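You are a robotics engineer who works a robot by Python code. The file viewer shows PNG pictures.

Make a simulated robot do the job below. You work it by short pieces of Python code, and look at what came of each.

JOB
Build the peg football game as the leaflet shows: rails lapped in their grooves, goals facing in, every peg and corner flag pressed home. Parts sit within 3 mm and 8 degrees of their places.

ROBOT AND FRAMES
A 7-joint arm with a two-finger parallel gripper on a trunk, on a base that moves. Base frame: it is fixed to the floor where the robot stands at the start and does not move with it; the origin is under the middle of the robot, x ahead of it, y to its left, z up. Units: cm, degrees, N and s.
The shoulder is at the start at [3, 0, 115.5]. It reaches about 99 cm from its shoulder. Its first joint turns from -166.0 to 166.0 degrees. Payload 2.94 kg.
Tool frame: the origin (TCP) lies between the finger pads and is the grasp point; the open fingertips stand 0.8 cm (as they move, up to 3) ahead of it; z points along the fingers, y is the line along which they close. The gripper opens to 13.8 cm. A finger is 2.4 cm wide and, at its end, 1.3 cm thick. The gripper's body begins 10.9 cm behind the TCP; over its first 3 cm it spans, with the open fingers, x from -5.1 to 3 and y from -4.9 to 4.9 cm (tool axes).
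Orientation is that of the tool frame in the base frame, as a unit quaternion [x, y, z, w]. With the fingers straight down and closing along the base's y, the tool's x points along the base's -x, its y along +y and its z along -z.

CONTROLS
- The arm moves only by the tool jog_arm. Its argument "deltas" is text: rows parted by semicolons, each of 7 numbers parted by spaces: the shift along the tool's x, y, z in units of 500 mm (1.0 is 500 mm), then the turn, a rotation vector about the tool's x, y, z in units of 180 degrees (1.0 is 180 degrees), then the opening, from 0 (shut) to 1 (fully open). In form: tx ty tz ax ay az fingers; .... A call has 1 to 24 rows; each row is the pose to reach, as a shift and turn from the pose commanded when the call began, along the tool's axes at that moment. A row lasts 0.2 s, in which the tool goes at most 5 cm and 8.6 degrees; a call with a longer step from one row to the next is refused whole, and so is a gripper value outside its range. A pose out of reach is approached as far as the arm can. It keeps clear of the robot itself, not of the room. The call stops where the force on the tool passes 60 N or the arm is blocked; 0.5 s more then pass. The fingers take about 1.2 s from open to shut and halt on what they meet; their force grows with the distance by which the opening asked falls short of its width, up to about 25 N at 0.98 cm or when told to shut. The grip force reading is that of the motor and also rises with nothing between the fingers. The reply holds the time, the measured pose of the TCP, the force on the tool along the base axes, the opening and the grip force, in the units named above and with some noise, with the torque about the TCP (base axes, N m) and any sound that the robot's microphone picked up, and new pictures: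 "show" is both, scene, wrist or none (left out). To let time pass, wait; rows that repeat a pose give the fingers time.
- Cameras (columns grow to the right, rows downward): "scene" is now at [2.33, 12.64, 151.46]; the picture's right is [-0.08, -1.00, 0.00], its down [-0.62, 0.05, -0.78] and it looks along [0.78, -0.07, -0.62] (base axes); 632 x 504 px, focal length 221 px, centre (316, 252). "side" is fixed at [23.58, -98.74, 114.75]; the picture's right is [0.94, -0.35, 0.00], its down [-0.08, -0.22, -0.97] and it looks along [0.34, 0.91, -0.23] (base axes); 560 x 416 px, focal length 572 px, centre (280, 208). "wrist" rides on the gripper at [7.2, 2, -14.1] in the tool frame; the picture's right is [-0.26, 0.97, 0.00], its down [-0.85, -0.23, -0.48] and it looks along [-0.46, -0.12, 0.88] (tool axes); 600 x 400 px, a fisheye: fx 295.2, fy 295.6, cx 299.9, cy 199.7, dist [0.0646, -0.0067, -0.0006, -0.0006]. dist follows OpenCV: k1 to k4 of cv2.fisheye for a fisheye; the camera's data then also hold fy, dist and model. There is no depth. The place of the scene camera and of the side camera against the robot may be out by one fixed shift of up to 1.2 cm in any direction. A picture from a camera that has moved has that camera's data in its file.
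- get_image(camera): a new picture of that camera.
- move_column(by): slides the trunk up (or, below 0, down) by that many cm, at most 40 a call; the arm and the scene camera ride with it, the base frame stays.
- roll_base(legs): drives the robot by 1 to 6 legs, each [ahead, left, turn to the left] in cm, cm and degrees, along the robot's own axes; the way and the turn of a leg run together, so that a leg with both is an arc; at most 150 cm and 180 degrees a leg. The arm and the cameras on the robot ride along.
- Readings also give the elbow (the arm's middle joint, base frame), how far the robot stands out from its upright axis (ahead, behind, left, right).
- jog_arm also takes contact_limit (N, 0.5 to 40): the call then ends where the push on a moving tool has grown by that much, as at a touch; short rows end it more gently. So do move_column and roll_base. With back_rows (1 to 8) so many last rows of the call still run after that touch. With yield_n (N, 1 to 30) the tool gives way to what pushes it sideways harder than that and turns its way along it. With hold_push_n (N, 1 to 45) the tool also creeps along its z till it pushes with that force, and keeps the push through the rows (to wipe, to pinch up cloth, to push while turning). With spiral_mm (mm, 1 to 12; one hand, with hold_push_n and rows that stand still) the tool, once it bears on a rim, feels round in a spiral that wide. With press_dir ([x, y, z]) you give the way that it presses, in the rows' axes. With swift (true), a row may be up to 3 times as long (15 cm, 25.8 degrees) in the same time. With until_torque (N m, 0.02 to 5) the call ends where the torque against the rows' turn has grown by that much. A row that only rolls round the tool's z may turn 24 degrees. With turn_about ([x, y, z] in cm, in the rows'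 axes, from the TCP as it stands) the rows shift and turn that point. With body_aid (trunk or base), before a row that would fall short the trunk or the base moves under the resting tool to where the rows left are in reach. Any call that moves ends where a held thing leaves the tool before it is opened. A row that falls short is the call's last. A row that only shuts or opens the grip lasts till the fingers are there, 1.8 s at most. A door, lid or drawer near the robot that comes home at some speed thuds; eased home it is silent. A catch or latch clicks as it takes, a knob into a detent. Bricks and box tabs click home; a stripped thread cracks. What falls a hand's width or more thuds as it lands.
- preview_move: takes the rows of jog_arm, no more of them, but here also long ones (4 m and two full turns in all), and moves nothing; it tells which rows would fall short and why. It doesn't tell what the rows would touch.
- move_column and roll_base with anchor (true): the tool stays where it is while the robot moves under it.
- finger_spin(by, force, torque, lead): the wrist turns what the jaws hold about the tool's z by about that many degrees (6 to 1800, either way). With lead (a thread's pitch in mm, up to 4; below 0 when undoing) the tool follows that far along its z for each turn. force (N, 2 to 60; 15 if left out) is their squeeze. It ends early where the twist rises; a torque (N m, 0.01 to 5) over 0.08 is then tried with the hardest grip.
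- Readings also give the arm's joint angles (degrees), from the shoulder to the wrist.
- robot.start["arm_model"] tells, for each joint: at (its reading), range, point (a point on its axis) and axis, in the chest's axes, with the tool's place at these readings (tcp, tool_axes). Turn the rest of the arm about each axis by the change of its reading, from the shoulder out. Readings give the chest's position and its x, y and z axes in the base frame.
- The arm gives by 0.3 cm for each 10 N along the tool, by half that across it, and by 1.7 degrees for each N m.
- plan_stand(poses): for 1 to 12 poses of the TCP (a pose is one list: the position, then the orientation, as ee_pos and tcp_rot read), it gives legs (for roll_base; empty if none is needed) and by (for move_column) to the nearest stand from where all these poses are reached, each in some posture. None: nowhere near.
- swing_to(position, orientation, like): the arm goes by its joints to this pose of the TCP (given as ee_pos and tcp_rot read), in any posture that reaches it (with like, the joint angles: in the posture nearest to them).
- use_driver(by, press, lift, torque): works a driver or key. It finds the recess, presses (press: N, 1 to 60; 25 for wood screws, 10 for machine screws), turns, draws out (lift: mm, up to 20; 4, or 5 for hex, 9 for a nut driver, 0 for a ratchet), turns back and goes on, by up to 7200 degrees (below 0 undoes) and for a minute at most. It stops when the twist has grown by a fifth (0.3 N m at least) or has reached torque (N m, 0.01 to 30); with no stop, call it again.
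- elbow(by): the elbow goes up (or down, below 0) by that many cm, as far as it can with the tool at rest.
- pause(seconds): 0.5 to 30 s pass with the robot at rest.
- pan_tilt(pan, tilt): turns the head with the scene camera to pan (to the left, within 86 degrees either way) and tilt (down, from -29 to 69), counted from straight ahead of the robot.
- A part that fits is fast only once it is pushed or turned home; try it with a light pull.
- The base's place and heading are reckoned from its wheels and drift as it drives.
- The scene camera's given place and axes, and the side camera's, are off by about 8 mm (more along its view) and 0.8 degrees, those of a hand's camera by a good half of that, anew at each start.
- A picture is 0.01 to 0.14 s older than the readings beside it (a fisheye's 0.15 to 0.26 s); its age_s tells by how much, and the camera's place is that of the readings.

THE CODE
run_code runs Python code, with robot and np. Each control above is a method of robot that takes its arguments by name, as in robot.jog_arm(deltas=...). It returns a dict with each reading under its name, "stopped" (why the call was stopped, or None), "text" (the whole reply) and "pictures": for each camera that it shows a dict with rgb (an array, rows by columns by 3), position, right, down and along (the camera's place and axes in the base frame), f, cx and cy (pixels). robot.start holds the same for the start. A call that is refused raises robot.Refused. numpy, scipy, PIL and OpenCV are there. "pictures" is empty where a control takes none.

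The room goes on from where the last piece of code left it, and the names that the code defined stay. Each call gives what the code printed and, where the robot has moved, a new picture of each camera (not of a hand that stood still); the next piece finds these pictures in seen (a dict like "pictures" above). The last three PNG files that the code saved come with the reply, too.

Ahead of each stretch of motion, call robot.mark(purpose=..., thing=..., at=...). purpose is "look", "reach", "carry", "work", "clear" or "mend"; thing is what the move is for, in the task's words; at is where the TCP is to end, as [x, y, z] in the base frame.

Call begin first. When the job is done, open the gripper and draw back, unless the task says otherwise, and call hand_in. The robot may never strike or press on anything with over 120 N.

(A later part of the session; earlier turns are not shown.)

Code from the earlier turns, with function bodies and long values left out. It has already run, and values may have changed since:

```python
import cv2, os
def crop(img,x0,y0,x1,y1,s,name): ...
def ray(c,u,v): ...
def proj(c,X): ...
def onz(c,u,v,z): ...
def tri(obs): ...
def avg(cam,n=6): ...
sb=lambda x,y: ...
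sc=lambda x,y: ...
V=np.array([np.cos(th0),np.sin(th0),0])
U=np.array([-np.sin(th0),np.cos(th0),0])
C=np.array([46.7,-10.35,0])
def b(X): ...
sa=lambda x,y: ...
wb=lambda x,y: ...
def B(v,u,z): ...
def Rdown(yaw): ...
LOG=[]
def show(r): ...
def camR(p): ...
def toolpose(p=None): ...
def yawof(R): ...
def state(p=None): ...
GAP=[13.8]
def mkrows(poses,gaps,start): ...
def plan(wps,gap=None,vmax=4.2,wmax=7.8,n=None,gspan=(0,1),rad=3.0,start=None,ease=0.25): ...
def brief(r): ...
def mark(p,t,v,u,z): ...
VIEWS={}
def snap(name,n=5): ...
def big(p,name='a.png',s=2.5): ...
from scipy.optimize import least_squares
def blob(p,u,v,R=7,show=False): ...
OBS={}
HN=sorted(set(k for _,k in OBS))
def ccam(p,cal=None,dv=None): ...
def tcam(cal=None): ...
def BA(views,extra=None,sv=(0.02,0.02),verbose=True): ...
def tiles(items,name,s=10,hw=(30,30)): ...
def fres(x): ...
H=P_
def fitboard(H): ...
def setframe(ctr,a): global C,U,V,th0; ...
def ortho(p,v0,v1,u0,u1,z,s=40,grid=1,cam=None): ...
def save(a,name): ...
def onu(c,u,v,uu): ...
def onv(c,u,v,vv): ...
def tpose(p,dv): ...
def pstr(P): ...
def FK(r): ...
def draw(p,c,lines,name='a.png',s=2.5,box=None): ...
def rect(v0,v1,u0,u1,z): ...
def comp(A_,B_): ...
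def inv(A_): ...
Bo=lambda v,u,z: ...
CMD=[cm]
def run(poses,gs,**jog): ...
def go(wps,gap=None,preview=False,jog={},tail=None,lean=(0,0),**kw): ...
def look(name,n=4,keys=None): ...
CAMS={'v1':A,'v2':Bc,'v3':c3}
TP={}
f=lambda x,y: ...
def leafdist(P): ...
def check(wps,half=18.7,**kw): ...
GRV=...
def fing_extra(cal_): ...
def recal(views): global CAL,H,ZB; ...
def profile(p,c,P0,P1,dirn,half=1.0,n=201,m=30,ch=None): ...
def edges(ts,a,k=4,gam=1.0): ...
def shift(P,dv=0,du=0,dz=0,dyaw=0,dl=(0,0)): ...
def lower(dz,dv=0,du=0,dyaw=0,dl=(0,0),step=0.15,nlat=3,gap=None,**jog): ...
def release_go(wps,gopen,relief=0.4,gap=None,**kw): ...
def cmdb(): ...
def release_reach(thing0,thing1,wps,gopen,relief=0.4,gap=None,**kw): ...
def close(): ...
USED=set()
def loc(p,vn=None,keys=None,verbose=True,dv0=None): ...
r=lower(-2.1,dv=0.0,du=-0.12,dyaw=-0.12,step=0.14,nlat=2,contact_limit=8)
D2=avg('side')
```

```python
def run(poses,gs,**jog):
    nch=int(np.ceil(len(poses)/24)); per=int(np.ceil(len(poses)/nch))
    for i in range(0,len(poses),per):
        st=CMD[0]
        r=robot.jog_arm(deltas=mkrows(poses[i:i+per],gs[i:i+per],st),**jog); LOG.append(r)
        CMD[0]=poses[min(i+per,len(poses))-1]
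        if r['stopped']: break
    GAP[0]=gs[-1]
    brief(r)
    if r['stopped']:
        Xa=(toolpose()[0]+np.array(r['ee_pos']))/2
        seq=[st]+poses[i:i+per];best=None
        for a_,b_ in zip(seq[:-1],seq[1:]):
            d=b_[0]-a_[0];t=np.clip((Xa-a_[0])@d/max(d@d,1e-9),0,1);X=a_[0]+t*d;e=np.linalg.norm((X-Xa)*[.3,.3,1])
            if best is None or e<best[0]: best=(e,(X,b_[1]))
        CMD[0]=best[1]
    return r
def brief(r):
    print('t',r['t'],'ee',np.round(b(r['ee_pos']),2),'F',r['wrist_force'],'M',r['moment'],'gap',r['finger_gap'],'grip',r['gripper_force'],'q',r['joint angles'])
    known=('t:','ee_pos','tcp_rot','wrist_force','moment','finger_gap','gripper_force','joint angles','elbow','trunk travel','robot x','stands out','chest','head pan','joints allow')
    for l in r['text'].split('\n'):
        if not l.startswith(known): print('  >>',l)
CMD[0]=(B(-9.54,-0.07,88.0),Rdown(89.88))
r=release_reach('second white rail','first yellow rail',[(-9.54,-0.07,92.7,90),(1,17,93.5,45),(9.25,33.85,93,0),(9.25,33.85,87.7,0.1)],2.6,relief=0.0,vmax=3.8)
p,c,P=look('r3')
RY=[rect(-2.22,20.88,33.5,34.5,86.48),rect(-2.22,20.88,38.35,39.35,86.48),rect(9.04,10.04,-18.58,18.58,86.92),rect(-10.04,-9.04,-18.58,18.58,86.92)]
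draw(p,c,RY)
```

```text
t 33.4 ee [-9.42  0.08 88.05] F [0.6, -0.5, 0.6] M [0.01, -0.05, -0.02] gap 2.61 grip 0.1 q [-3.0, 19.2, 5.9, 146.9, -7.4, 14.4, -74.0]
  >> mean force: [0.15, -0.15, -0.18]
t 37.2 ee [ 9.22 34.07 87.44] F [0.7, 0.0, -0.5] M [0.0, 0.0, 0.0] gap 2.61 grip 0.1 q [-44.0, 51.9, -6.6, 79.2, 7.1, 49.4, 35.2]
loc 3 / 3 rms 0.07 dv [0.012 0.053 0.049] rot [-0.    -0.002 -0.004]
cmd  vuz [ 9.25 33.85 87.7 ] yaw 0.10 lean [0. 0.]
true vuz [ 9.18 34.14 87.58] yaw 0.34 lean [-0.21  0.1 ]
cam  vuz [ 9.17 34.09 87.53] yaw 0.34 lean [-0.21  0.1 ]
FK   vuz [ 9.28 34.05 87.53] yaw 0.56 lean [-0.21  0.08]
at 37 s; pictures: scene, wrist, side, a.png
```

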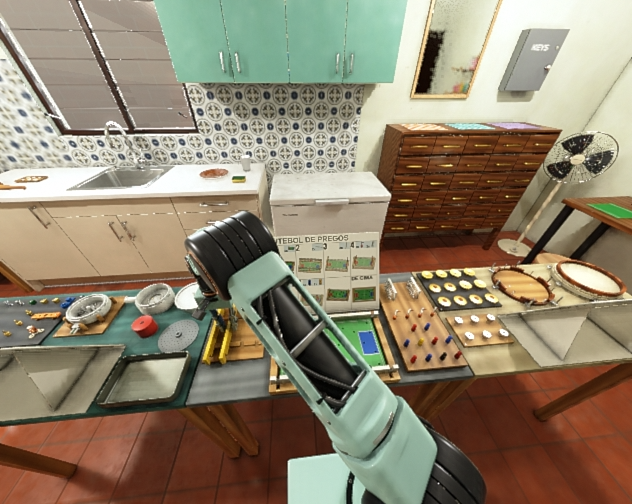

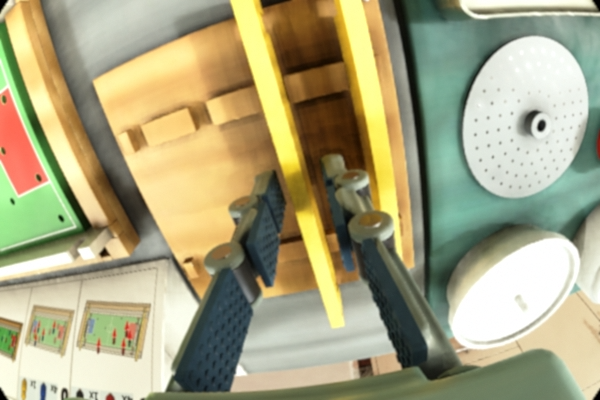

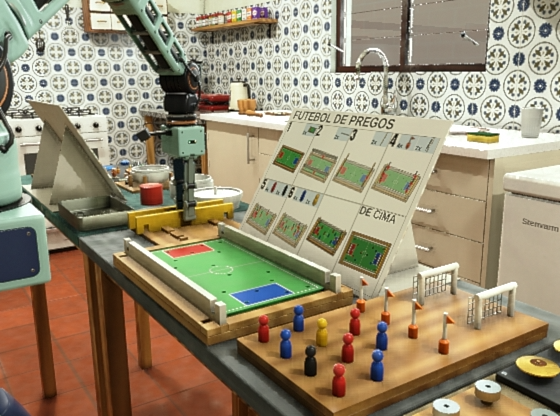

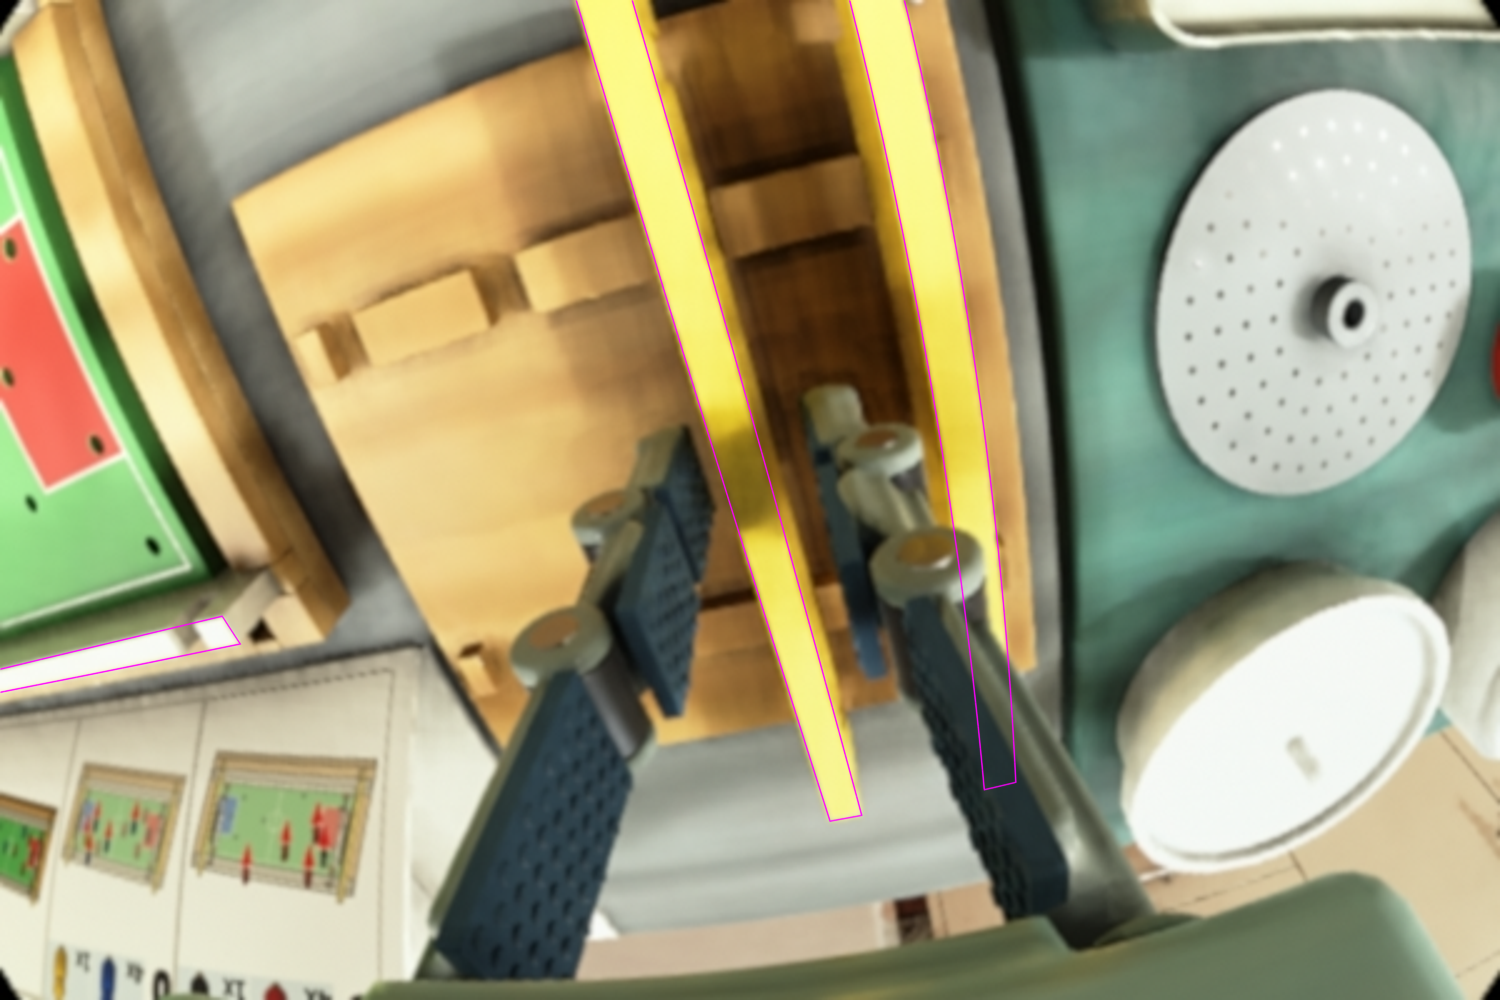

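```python
def close(dv=0,du=0,dz=0,dyaw=0,g=0):
    if dv or du or dz or dyaw:
        P1=shift(CMD[0],dv,du,dz,dyaw); return run([P1,P1],[max(g,GAP[0]-0.6),g])
    return run([CMD[0]],[g])
r=close(0.08,-0.1,0,-0.25)
p,c,P=look('g3')
if 0.85<r['finger_gap']<1.15:
    mark('carry','first yellow rail',0,-16.58,92.2)
    wps=[(9.33,33.75,93.6,0),(0,25,93.8,0),(0,-16.58,93.8,0),(0,-16.58,92.2,0)]
    r=go(wps,vmax=4.0,rad=3)
    p,c,P=look('h6')
    NOT=[rect(sv*9.54-.5,sv*9.54+.5,su*16.58-.56,su*16.58+.56,86.92) for sv in (1,-1) for su in (1,-1)]
    draw(p,c,GRV[2:]+NOT)
    tiles([(VIEWS['r3'],338,315),(VIEWS['g3'],338,315),(VIEWS['h6'],338,315),(VIEWS['r3'],250,30),(VIEWS['g3'],250,30),(VIEWS['h6'],250,30)],'b.png',s=9,hw=(28,30))
```

```text
t 37.9 ee [ 9.33 34.06 87.71] F [0.7, -0.4, -0.3] M [-0.02, -0.03, -0.02] gap 0.98 grip 24.5 q [-43.9, 51.8, -6.6, 79.2, 7.2, 49.5, 35.4]
loc 3 / 3 rms 0.25 dv [-0.064  0.038 -0.054] rot [ 0.002 -0.002 -0.01 ]
cmd  vuz [ 9.33 33.75 87.7 ] yaw -0.15 lean [0. 0.]
true vuz [ 9.17 34.1  87.62] yaw 0.21 lean [-0.18  0.13]
cam  vuz [ 9.23 34.06 87.67] yaw 0.22 lean [-0.18  0.13]
FK   vuz [ 9.32 34.02 87.64] yaw 0.19 lean [-0.26  0.16]
t 42.2 ee [  0.26 -16.46  92.11] F [0.7, 0.7, -0.4] M [0.02, 0.03, 0.02] gap 0.98 grip 25.1 q [6.2, 23.3, -14.9, 125.9, 11.0, 32.2, -29.1]
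loc 12 / 12 rms 0.09 dv [-0.087 -0.099 -0.111] rot [0.001 0.008 0.011]
cmd  vuz [  0.   -16.58  92.2 ] yaw -0.00 lean [0. 0.]
true vuz [  0.21 -16.62  91.99] yaw 0.05 lean [-0.11  0.09]
cam  vuz [  0.29 -16.52  92.1 ] yaw 0.04 lean [-0.11  0.09]
FK   vuz [  0.38 -16.52  92.05] yaw 0.29 lean [-0.2   0.08]
at 42 s; pictures: scene, wrist, side, a.png, b.png
```

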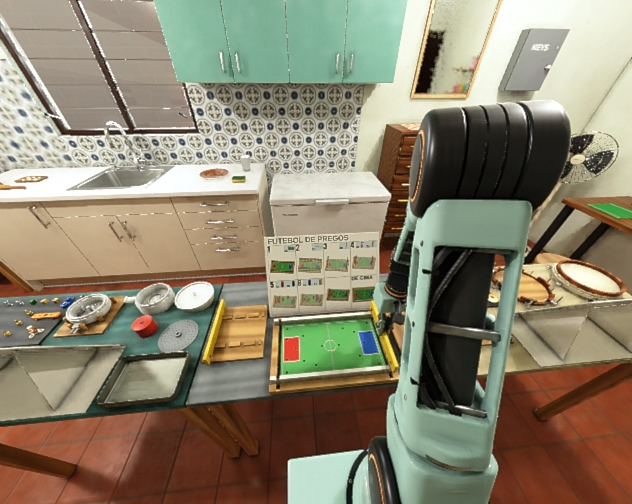

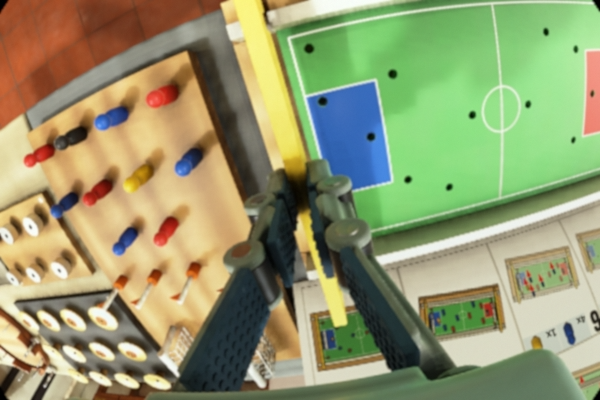

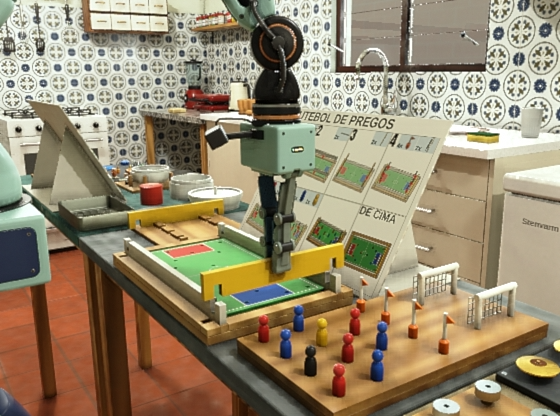

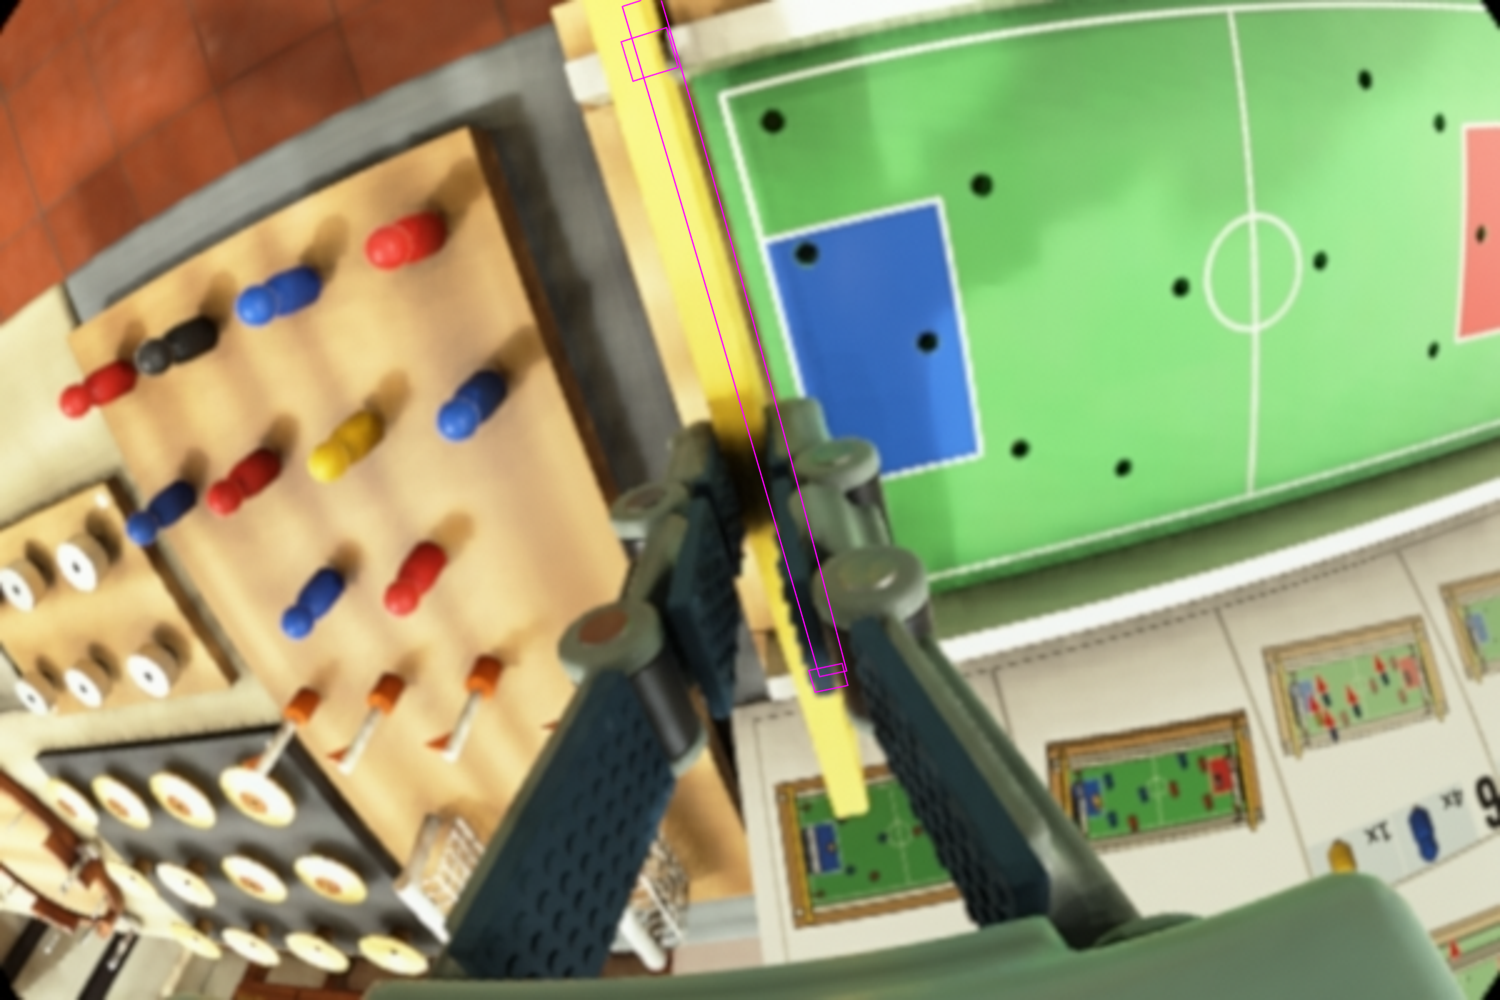

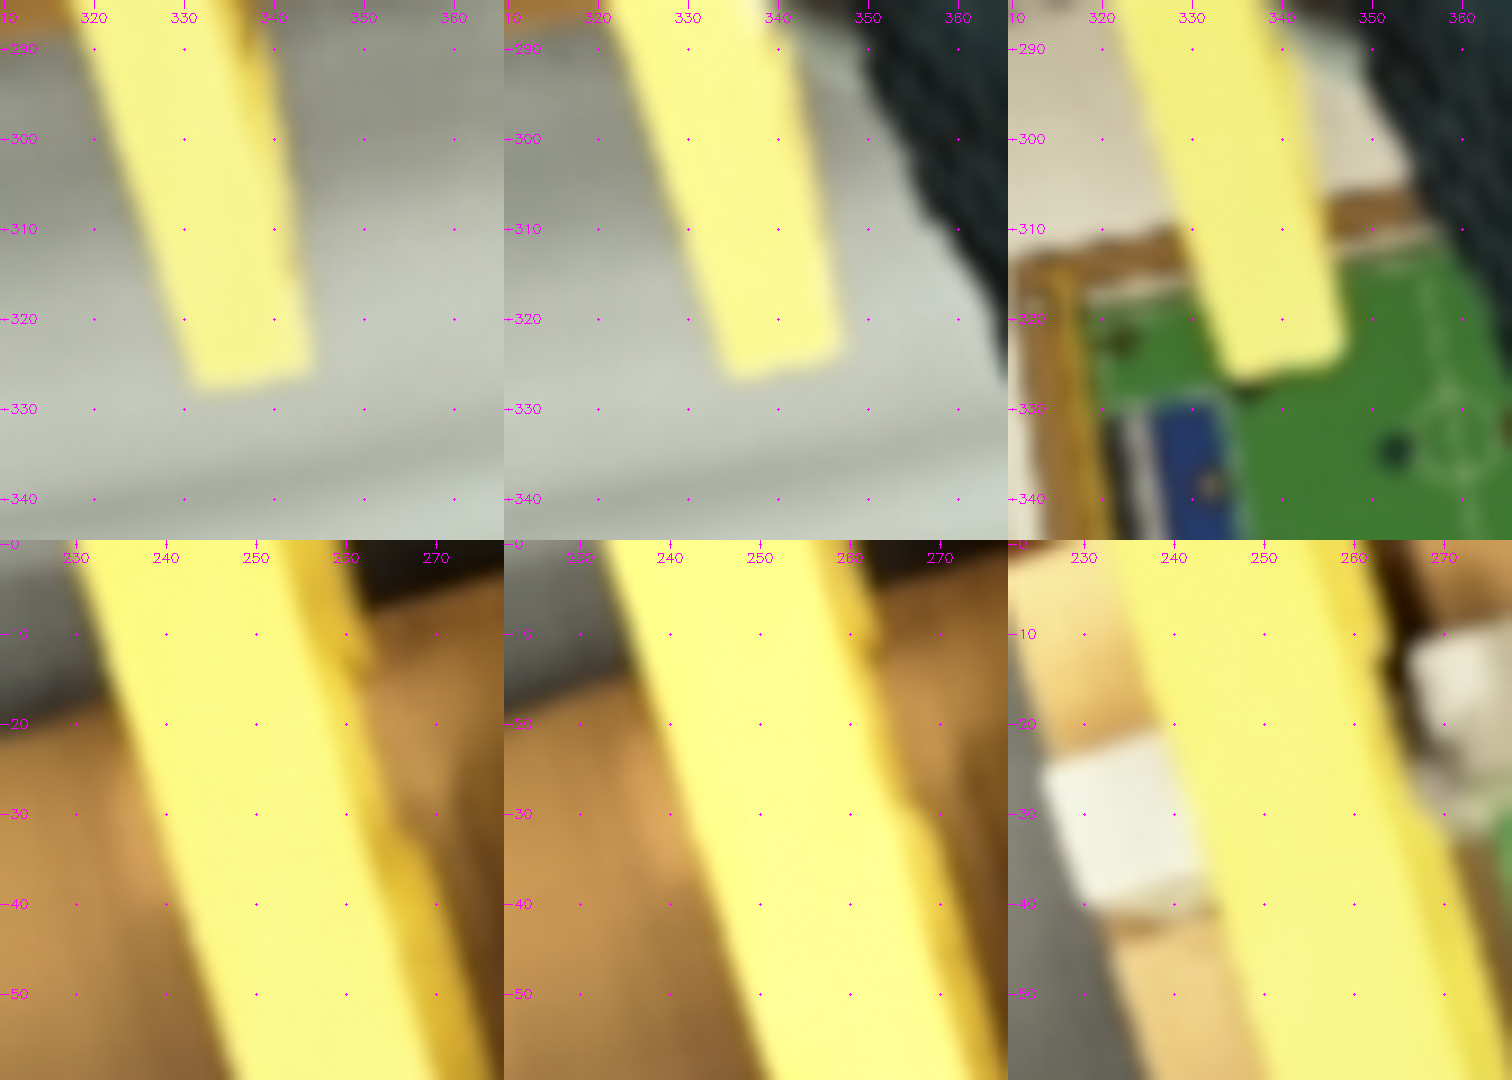

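```python
tc=tcam()
zb=87.62-82.88
for nm,uv,z in (('notch a',(263,12.7),zb),('notch b',(266.7,29.3),zb),('far end',(340.7,325.3),zb-3.6),('L0',(233,0.5),zb-3.6),('R0',(256,0.5),zb-3.6),('L58',(250.5,58),zb-3.6),('farL',(334.3,326.7),zb-3.6),('farR',(347.2,324),zb-3.6)):
    print(nm,onz(tc,*uv,z))
c=CAMS['h6']
for uv in ((225.3,24.5),(229.5,40.3),(238,20.7),(243,36.5)): print(b(onz(c,*uv,86.92)))
for vn in ('h6',):
    print('near rail top',edges(*profile(VIEWS[vn],CAMS[vn],B(-9.54,-12,86.92),B(-9.54,-10,86.92),V)))
    print('far rail top',edges(*profile(VIEWS[vn],CAMS[vn],B(9.54,-12,86.92),B(9.54,0,86.92),V)))
for vn in ('r2','r3'):
    print(vn,'far rail notch',edges(*profile(VIEWS[vn],CAMS[vn],B(9.35,17,86.92),B(9.75,17,86.92),U,half=2,n=401),k=4))
tiles([(VIEWS['h6'],250,30),(VIEWS['h6'],322,275),(VIEWS['r2'],135,235)],'a.png',s=8,hw=(32,32))
```

```text
notch a [10.107  0.417  4.74 ]
notch b [9.102 0.35  4.74 ]
far end [-11.689   0.026   1.14 ]
L0 [10.517 -0.455  1.14 ]
R0 [10.166  0.567  1.14 ]
L58 [ 7.623 -0.462  1.14 ]
farL [-11.715  -0.485   1.14 ]
farR [-11.682   0.54    1.14 ]
[-10.007 -18.587  86.92 ]
[ -9.004 -18.63   86.92 ]
[ -9.973 -17.787  86.92 ]
[ -8.961 -17.777  86.92 ]
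near rail top [(-0.05, 10.0), (0.15, 10.4), (0.25, 11.7), (0.82, 8.6)]
far rail top [(-0.96, 0.4), (-0.54, 7.5), (0.52, 6.2), (0.83, 0.5)]
r2 far rail notch [(-1.19, 2.2), (-0.89, 5.5), (0.16, 6.5), (1.53, 4.9)]
r3 far rail notch [(-1.19, 2.2), (-0.81, 4.2), (0.17, 6.3), (1.53, 3.3)]
at 42 s; pictures: a.png
```

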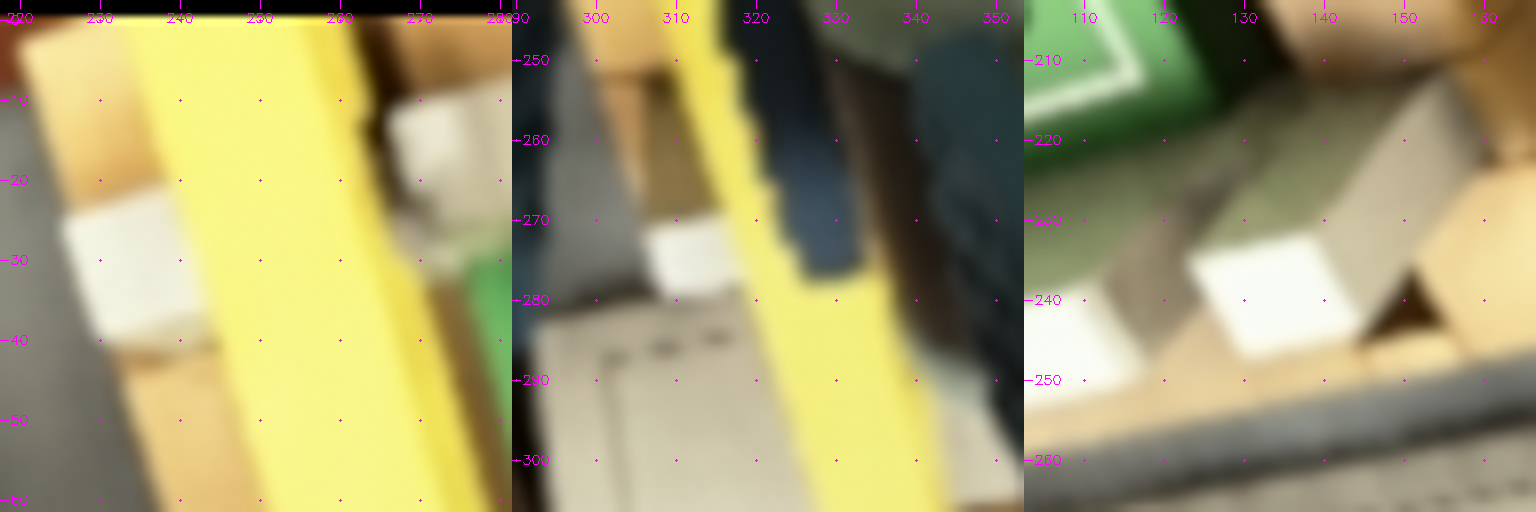

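```python
def ortho_u(p,c,v0,v1,z0,z1,u,s=60,grid=.5):
    vs=v0+(np.arange(int((v1-v0)*s))+.5)/s;zs=z1-(np.arange(int((z1-z0)*s))+.5)/s
    zz,vv=np.meshgrid(zs,vs,indexing='ij');X=C+vv[...,None]*V+u*U+zz[...,None]*np.array([0,0,1.])
    q=proj(c,X.reshape(-1,3)).reshape(*vv.shape,2).astype(np.float32)
    a=cv2.remap(p['rgb'],q[...,0],q[...,1],cv2.INTER_CUBIC)
    for z in np.arange(np.ceil(z0/grid)*grid,z1,grid):
        Y=int((z1-z)*s);cv2.putText(a,'%g'%round(z,2),(2,Y+4),0,.4,(255,0,255),1)
        for v in np.arange(np.ceil(v0/grid)*grid,v1,grid): cv2.circle(a,(int((v-v0)*s),Y),1,(255,0,255),-1)
    for v in np.arange(np.ceil(v0/grid)*grid,v1,grid): cv2.putText(a,'%g'%round(v,2),(int((v-v0)*s)-8,12),0,.4,(255,0,255),1)
    return a
row1=[ortho_u(VIEWS['v1'],CAMS['v1'],-3,2,82.3,87,33.5,s=90),ortho_u(VIEWS['v2'],CAMS['v2'],-3,2,82.3,87,33.5,s=90),ortho_u(VIEWS['v2'],CAMS['v2'],-3,2,82.3,87,38.35,s=90)]
row2=[ortho_u(VIEWS['v1'],CAMS['v1'],17,22,82.3,87,33.5,s=90),ortho_u(VIEWS['g1'],CAMS['g1'],17,22,82.3,87,33.5,s=90),ortho_u(VIEWS['g1'],CAMS['g1'],17,22,82.3,87,38.35,s=90)]
save(np.vstack([np.hstack(row1),np.hstack(row2)]),'a.png')
D2=avg('side',8);crop(D2['rgb'],190,230,360,330,9,'b.png')
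```

```text
at 42 s; pictures: a.png, b.png
```

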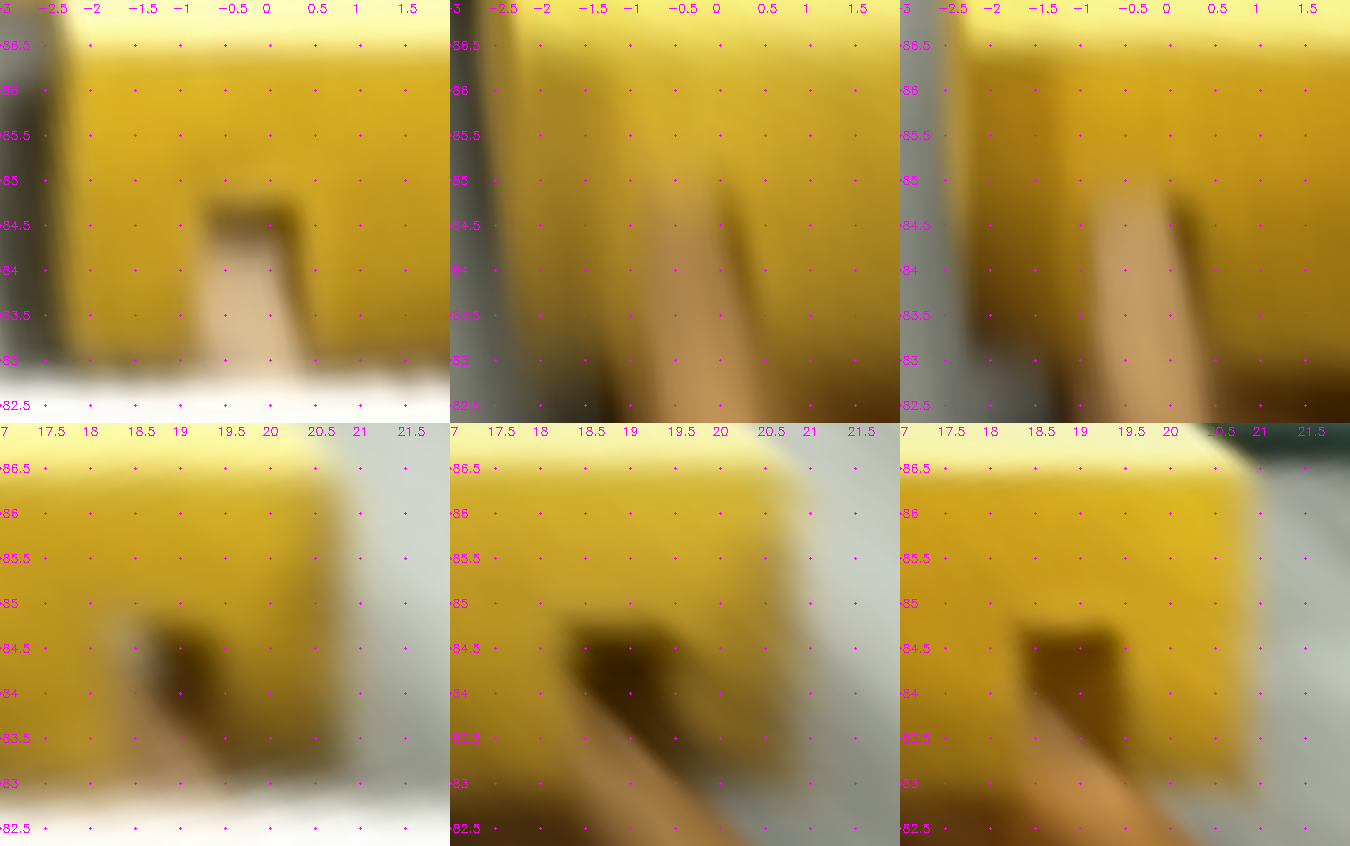

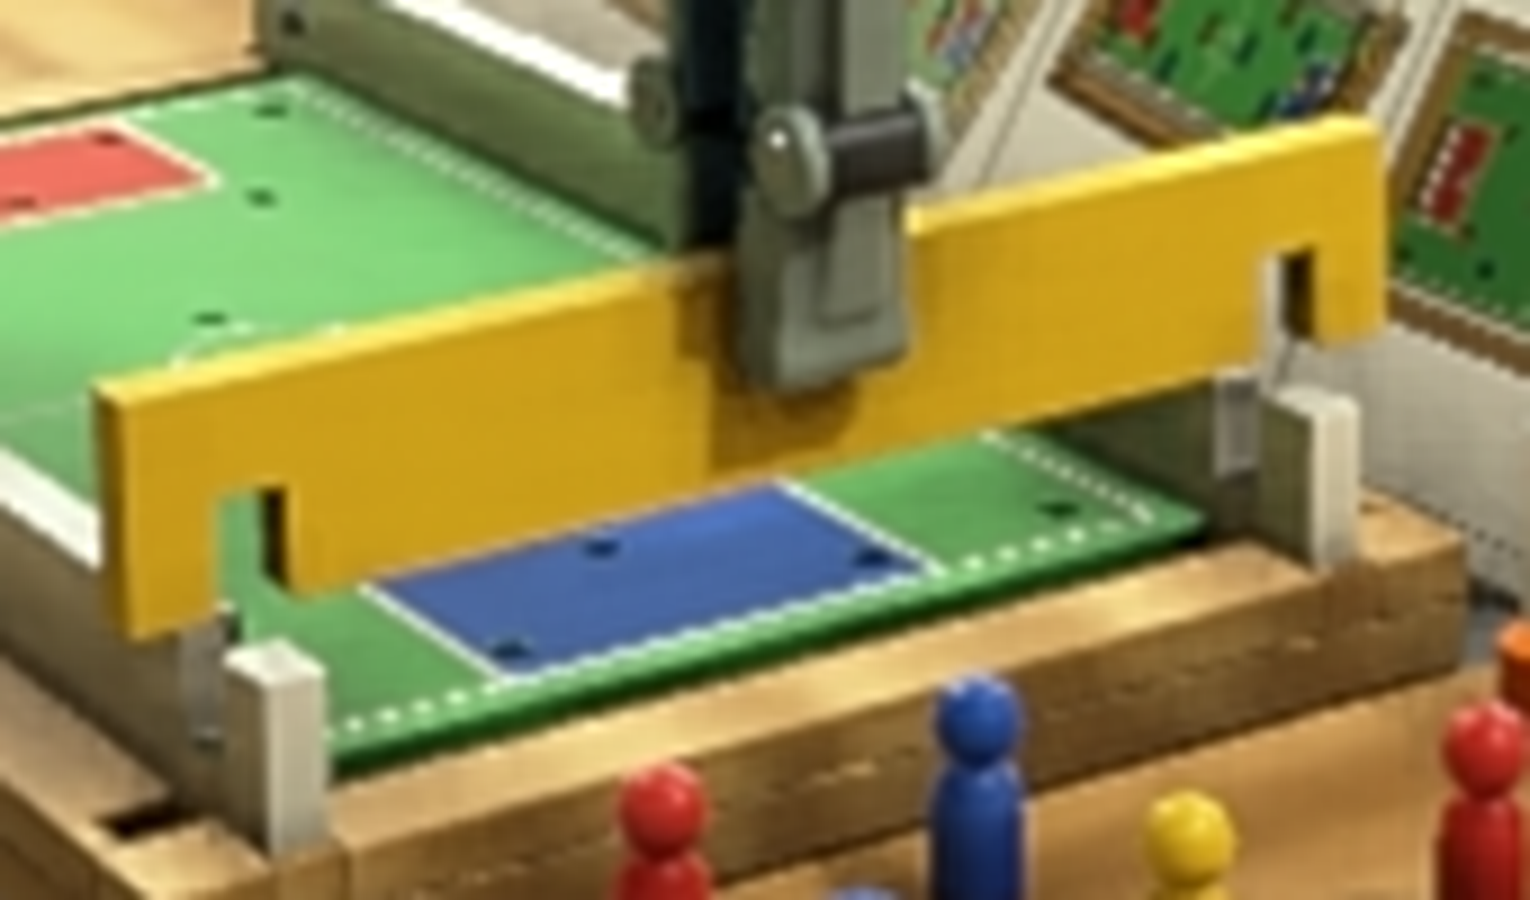

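```python
def lower2(segs,dv=0,du=0,dyaw=0,dl=(0,0),nlat=2,gap=None,**jog):
    P0=CMD[0];poses=[];z=0;i=0
    for dz,step in segs:
        n=int(np.ceil(abs(dz)/step))
        for k in range(n):
            z+=dz/n;i+=1;f=min(1,i/nlat);poses.append(shift(P0,dv*f,du*f,z,dyaw*f,(dl[0]*f,dl[1]*f)))
    g=GAP[0] if gap is None else gap
    return run(poses,[g]*len(poses),**jog)
mark('carry','first yellow rail',0,-16.6,88.05)
r=lower2([(-1.6,0.4),(-2.75,0.16)],dv=-0.21,du=-0.02,dyaw=0.0,contact_limit=8)
p,c,P=look('h7')
D2=avg('side');crop(D2['rgb'],190,230,360,330,8,'b.png')
```

```text
t 46.8 ee [ -0.03 -16.48  87.96] F [-0.1, -0.7, 6.8] M [0.03, -0.09, 0.03] gap 0.98 grip 24.6 q [8.7, 28.8, -12.2, 126.8, 13.7, 25.8, -31.4]
loc 8 / 9 rms 0.17 dv [-0.074 -0.2    0.009] rot [-0.006 -0.003 -0.035]
cmd  vuz [ -0.21 -16.6   87.85] yaw -0.00 lean [0. 0.]
true vuz [ -0.06 -16.51  87.95] yaw 0.04 lean [-0.06  0.18]
cam  vuz [  0.01 -16.31  87.95] yaw 0.07 lean [-0.06  0.19]
FK   vuz [  0.09 -16.46  88.03] yaw 0.06 lean [-0.15  0.14]
at 47 s; pictures: scene, wrist, side, b.png
```

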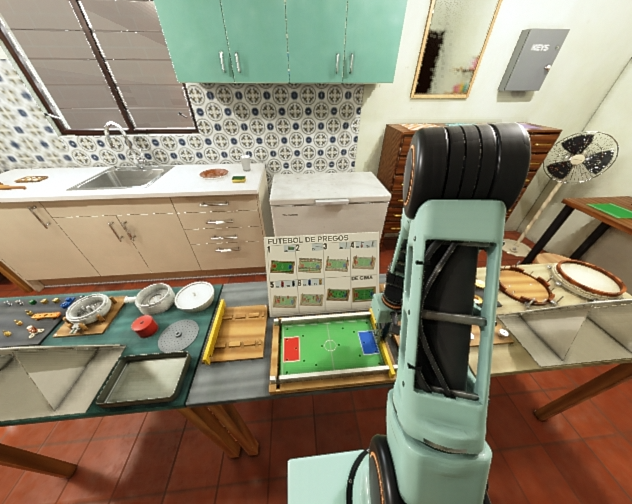

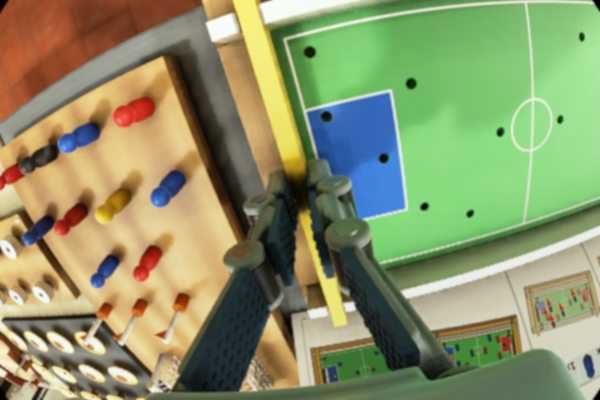

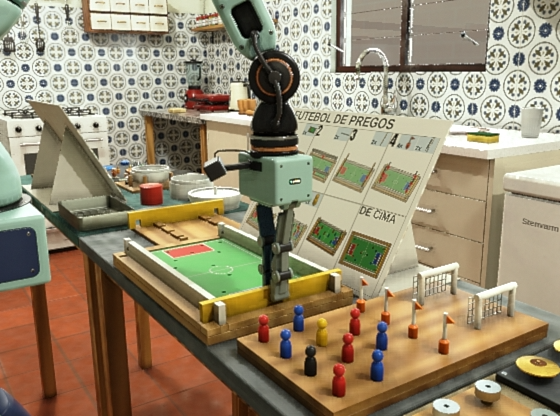

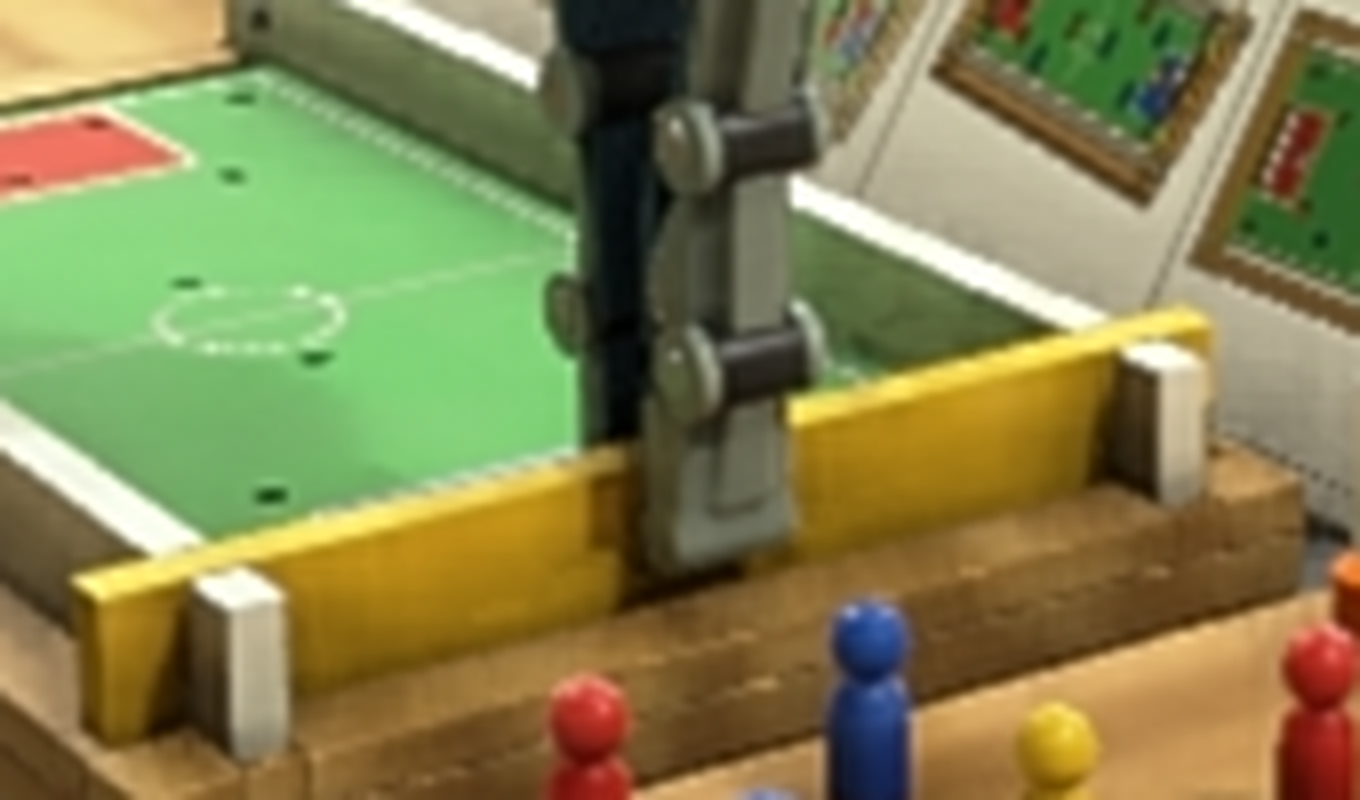

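```python
r=release_reach('first yellow rail','second yellow rail',[(-0.2,-16.55,92.7,0),(4,15,93.5,0),(9.3,38.62,93,0),(9.3,38.62,87.75,-0.1)],2.6,relief=0.2,vmax=4.4)
p,c,P=look('r4')
draw(p,c,RY[1:])
```

```text
t 47.5 ee [  0.14 -16.34  87.95] F [0.9, -0.7, 0.5] M [0.01, 0.03, -0.02] gap 2.6 grip 0.0 q [8.7, 28.9, -12.1, 126.7, 13.7, 25.8, -31.4]
t 51.4 ee [ 9.37 39.08 87.85] F [0.7, 0.3, -0.4] M [-0.04, -0.01, 0.01] gap 2.6 grip 0.1 q [-47.8, 56.9, -8.2, 68.7, 8.6, 55.1, 38.7]
loc 2 / 2 rms 0.08 dv [-0.005 -0.095  0.261] rot [-0.008 -0.002 -0.   ]
cmd  vuz [ 9.3  38.62 87.75] yaw -0.10 lean [0. 0.]
true vuz [ 9.35 38.93 87.93] yaw -0.00 lean [-0.18 -0.01]
cam  vuz [ 9.36 39.03 87.67] yaw -0.00 lean [-0.18 -0.01]
FK   vuz [ 9.34 39.13 87.8 ] yaw 0.12 lean [-0.23  0.04]
at 51 s; pictures: scene, wrist, side, a.png
```

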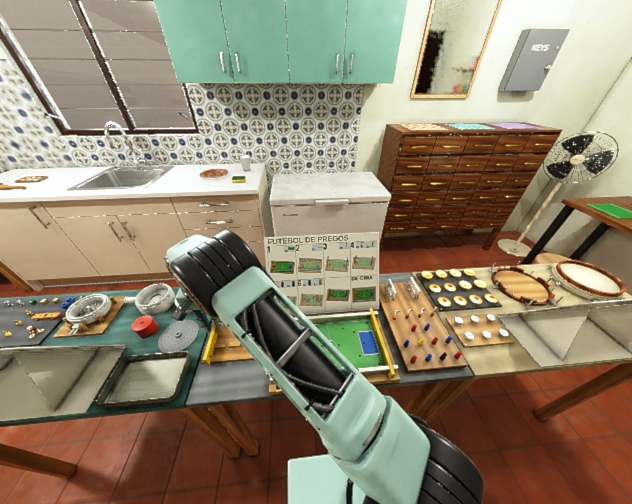

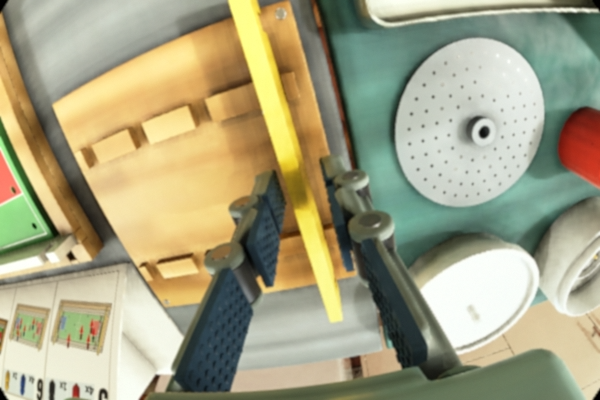

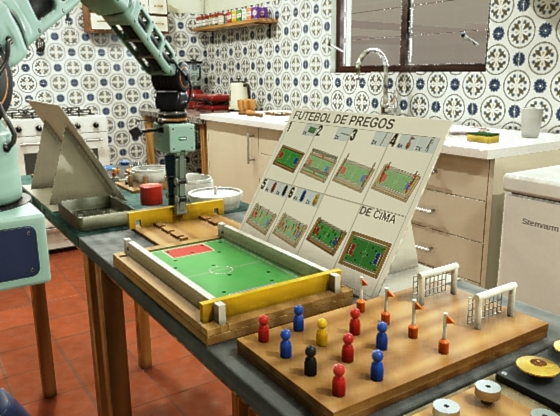

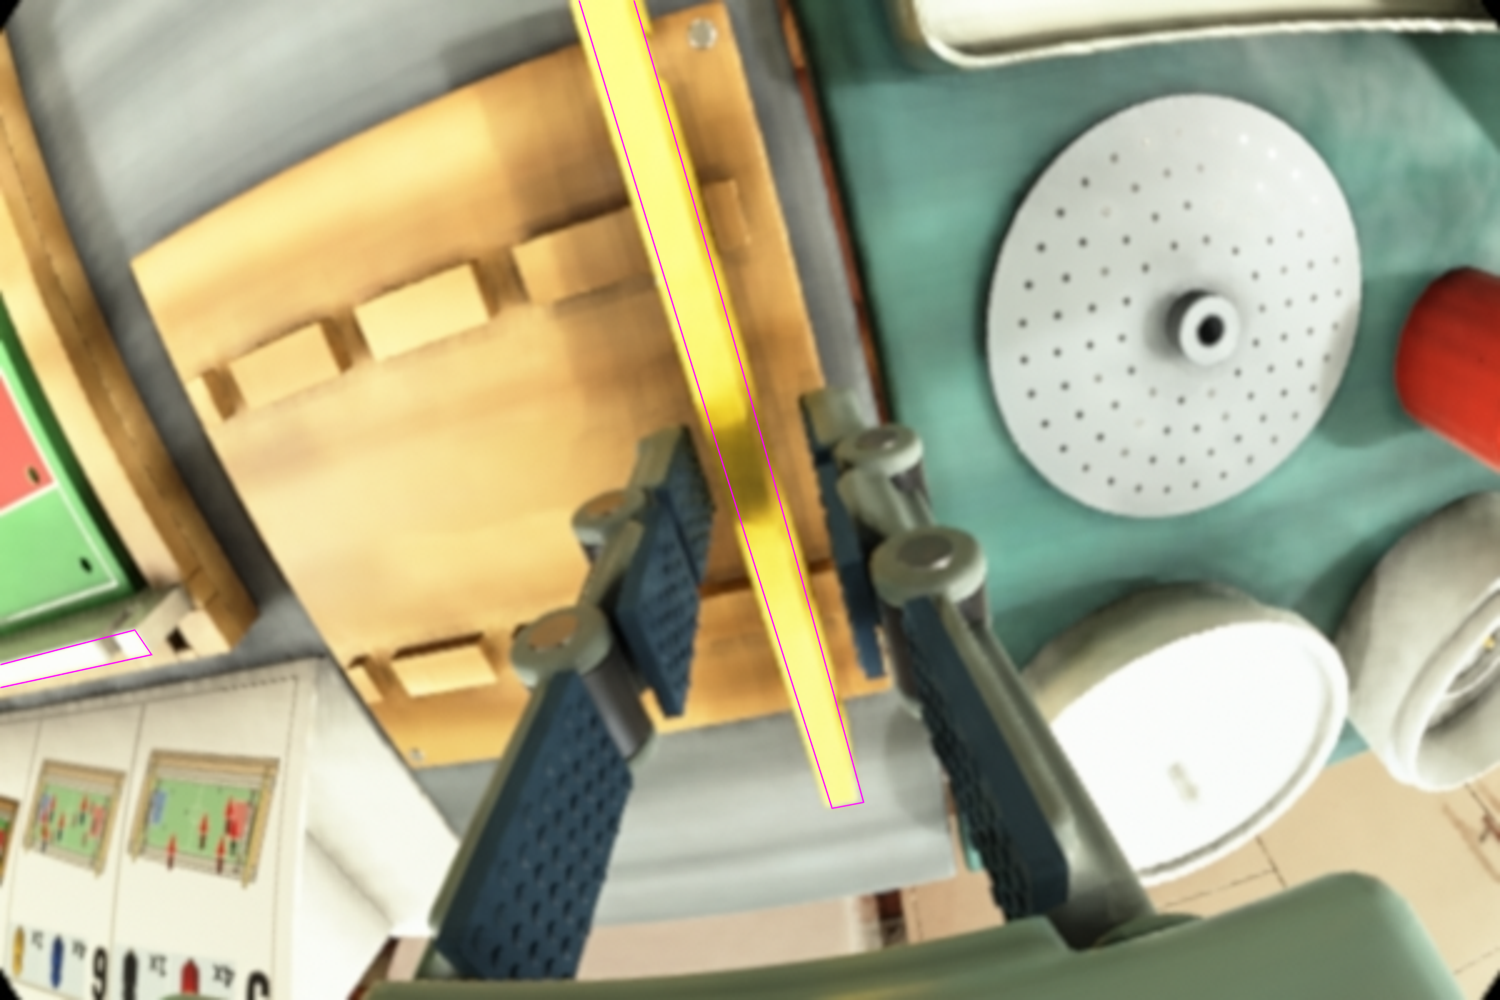

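```python
r=close(0.0,-0.2,0,0)
p,c,P=look('g4')
if 0.85<r['finger_gap']<1.15:
    mark('carry','second yellow rail',0,16.58,92.3)
    wps=[(9.3,38.45,93.8,0),(-0.15,26,93.9,0),(-0.15,16.45,93.9,0),(-0.15,16.45,92.3,0)]
    r=go(wps,vmax=3.8,rad=3)
    p,c,P=look('h8')
    draw(p,c,GRV[2:]+NOT)
    tiles([(VIEWS['g4'],338,315),(VIEWS['h8'],338,315),(VIEWS['h6'],338,315),(VIEWS['g4'],250,30),(VIEWS['h8'],250,30),(VIEWS['h6'],250,30)],'b.png',s=9,hw=(28,30))
```

```text
t 52.1 ee [ 9.45 38.88 87.89] F [-0.7, 0.0, -0.4] M [0.02, -0.01, -0.01] gap 1.0 grip 25.0 q [-47.7, 56.5, -8.2, 69.5, 8.6, 54.6, 38.5]
loc 2 / 2 rms 0.03 dv [ 0.038  0.036 -0.013] rot [ 0.001 -0.001  0.   ]
cmd  vuz [ 9.3  38.42 87.75] yaw -0.10 lean [0. 0.]
true vuz [ 9.33 38.84 87.71] yaw -0.01 lean [-0.15  0.11]
cam  vuz [ 9.29 38.81 87.73] yaw -0.01 lean [-0.15  0.11]
FK   vuz [ 9.32 38.87 87.82] yaw 0.13 lean [-0.14  0.11]
t 54.7 ee [-0.01 16.67 92.23] F [0.6, 0.8, -0.3] M [0.05, 0.02, 0.02] gap 1.0 grip 25.1 q [-39.0, 26.3, -10.9, 119.6, 8.7, 35.0, 22.4]
loc 12 / 13 rms 0.13 dv [-0.072 -0.043  0.199] rot [ 0.03   0.001 -0.048]
cmd  vuz [-0.15 16.45 92.3 ] yaw -0.00 lean [0. 0.]
true vuz [ 0.01 16.74 92.27] yaw 0.04 lean [-0.04  0.14]
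cam  vuz [ 0.08 16.78 92.07] yaw 0.09 lean [-0.04  0.11]
FK   vuz [ 0.01 16.74 92.18] yaw 0.13 lean [-0.25  0.06]
at 55 s; pictures: scene, wrist, side, a.png, b.png
```

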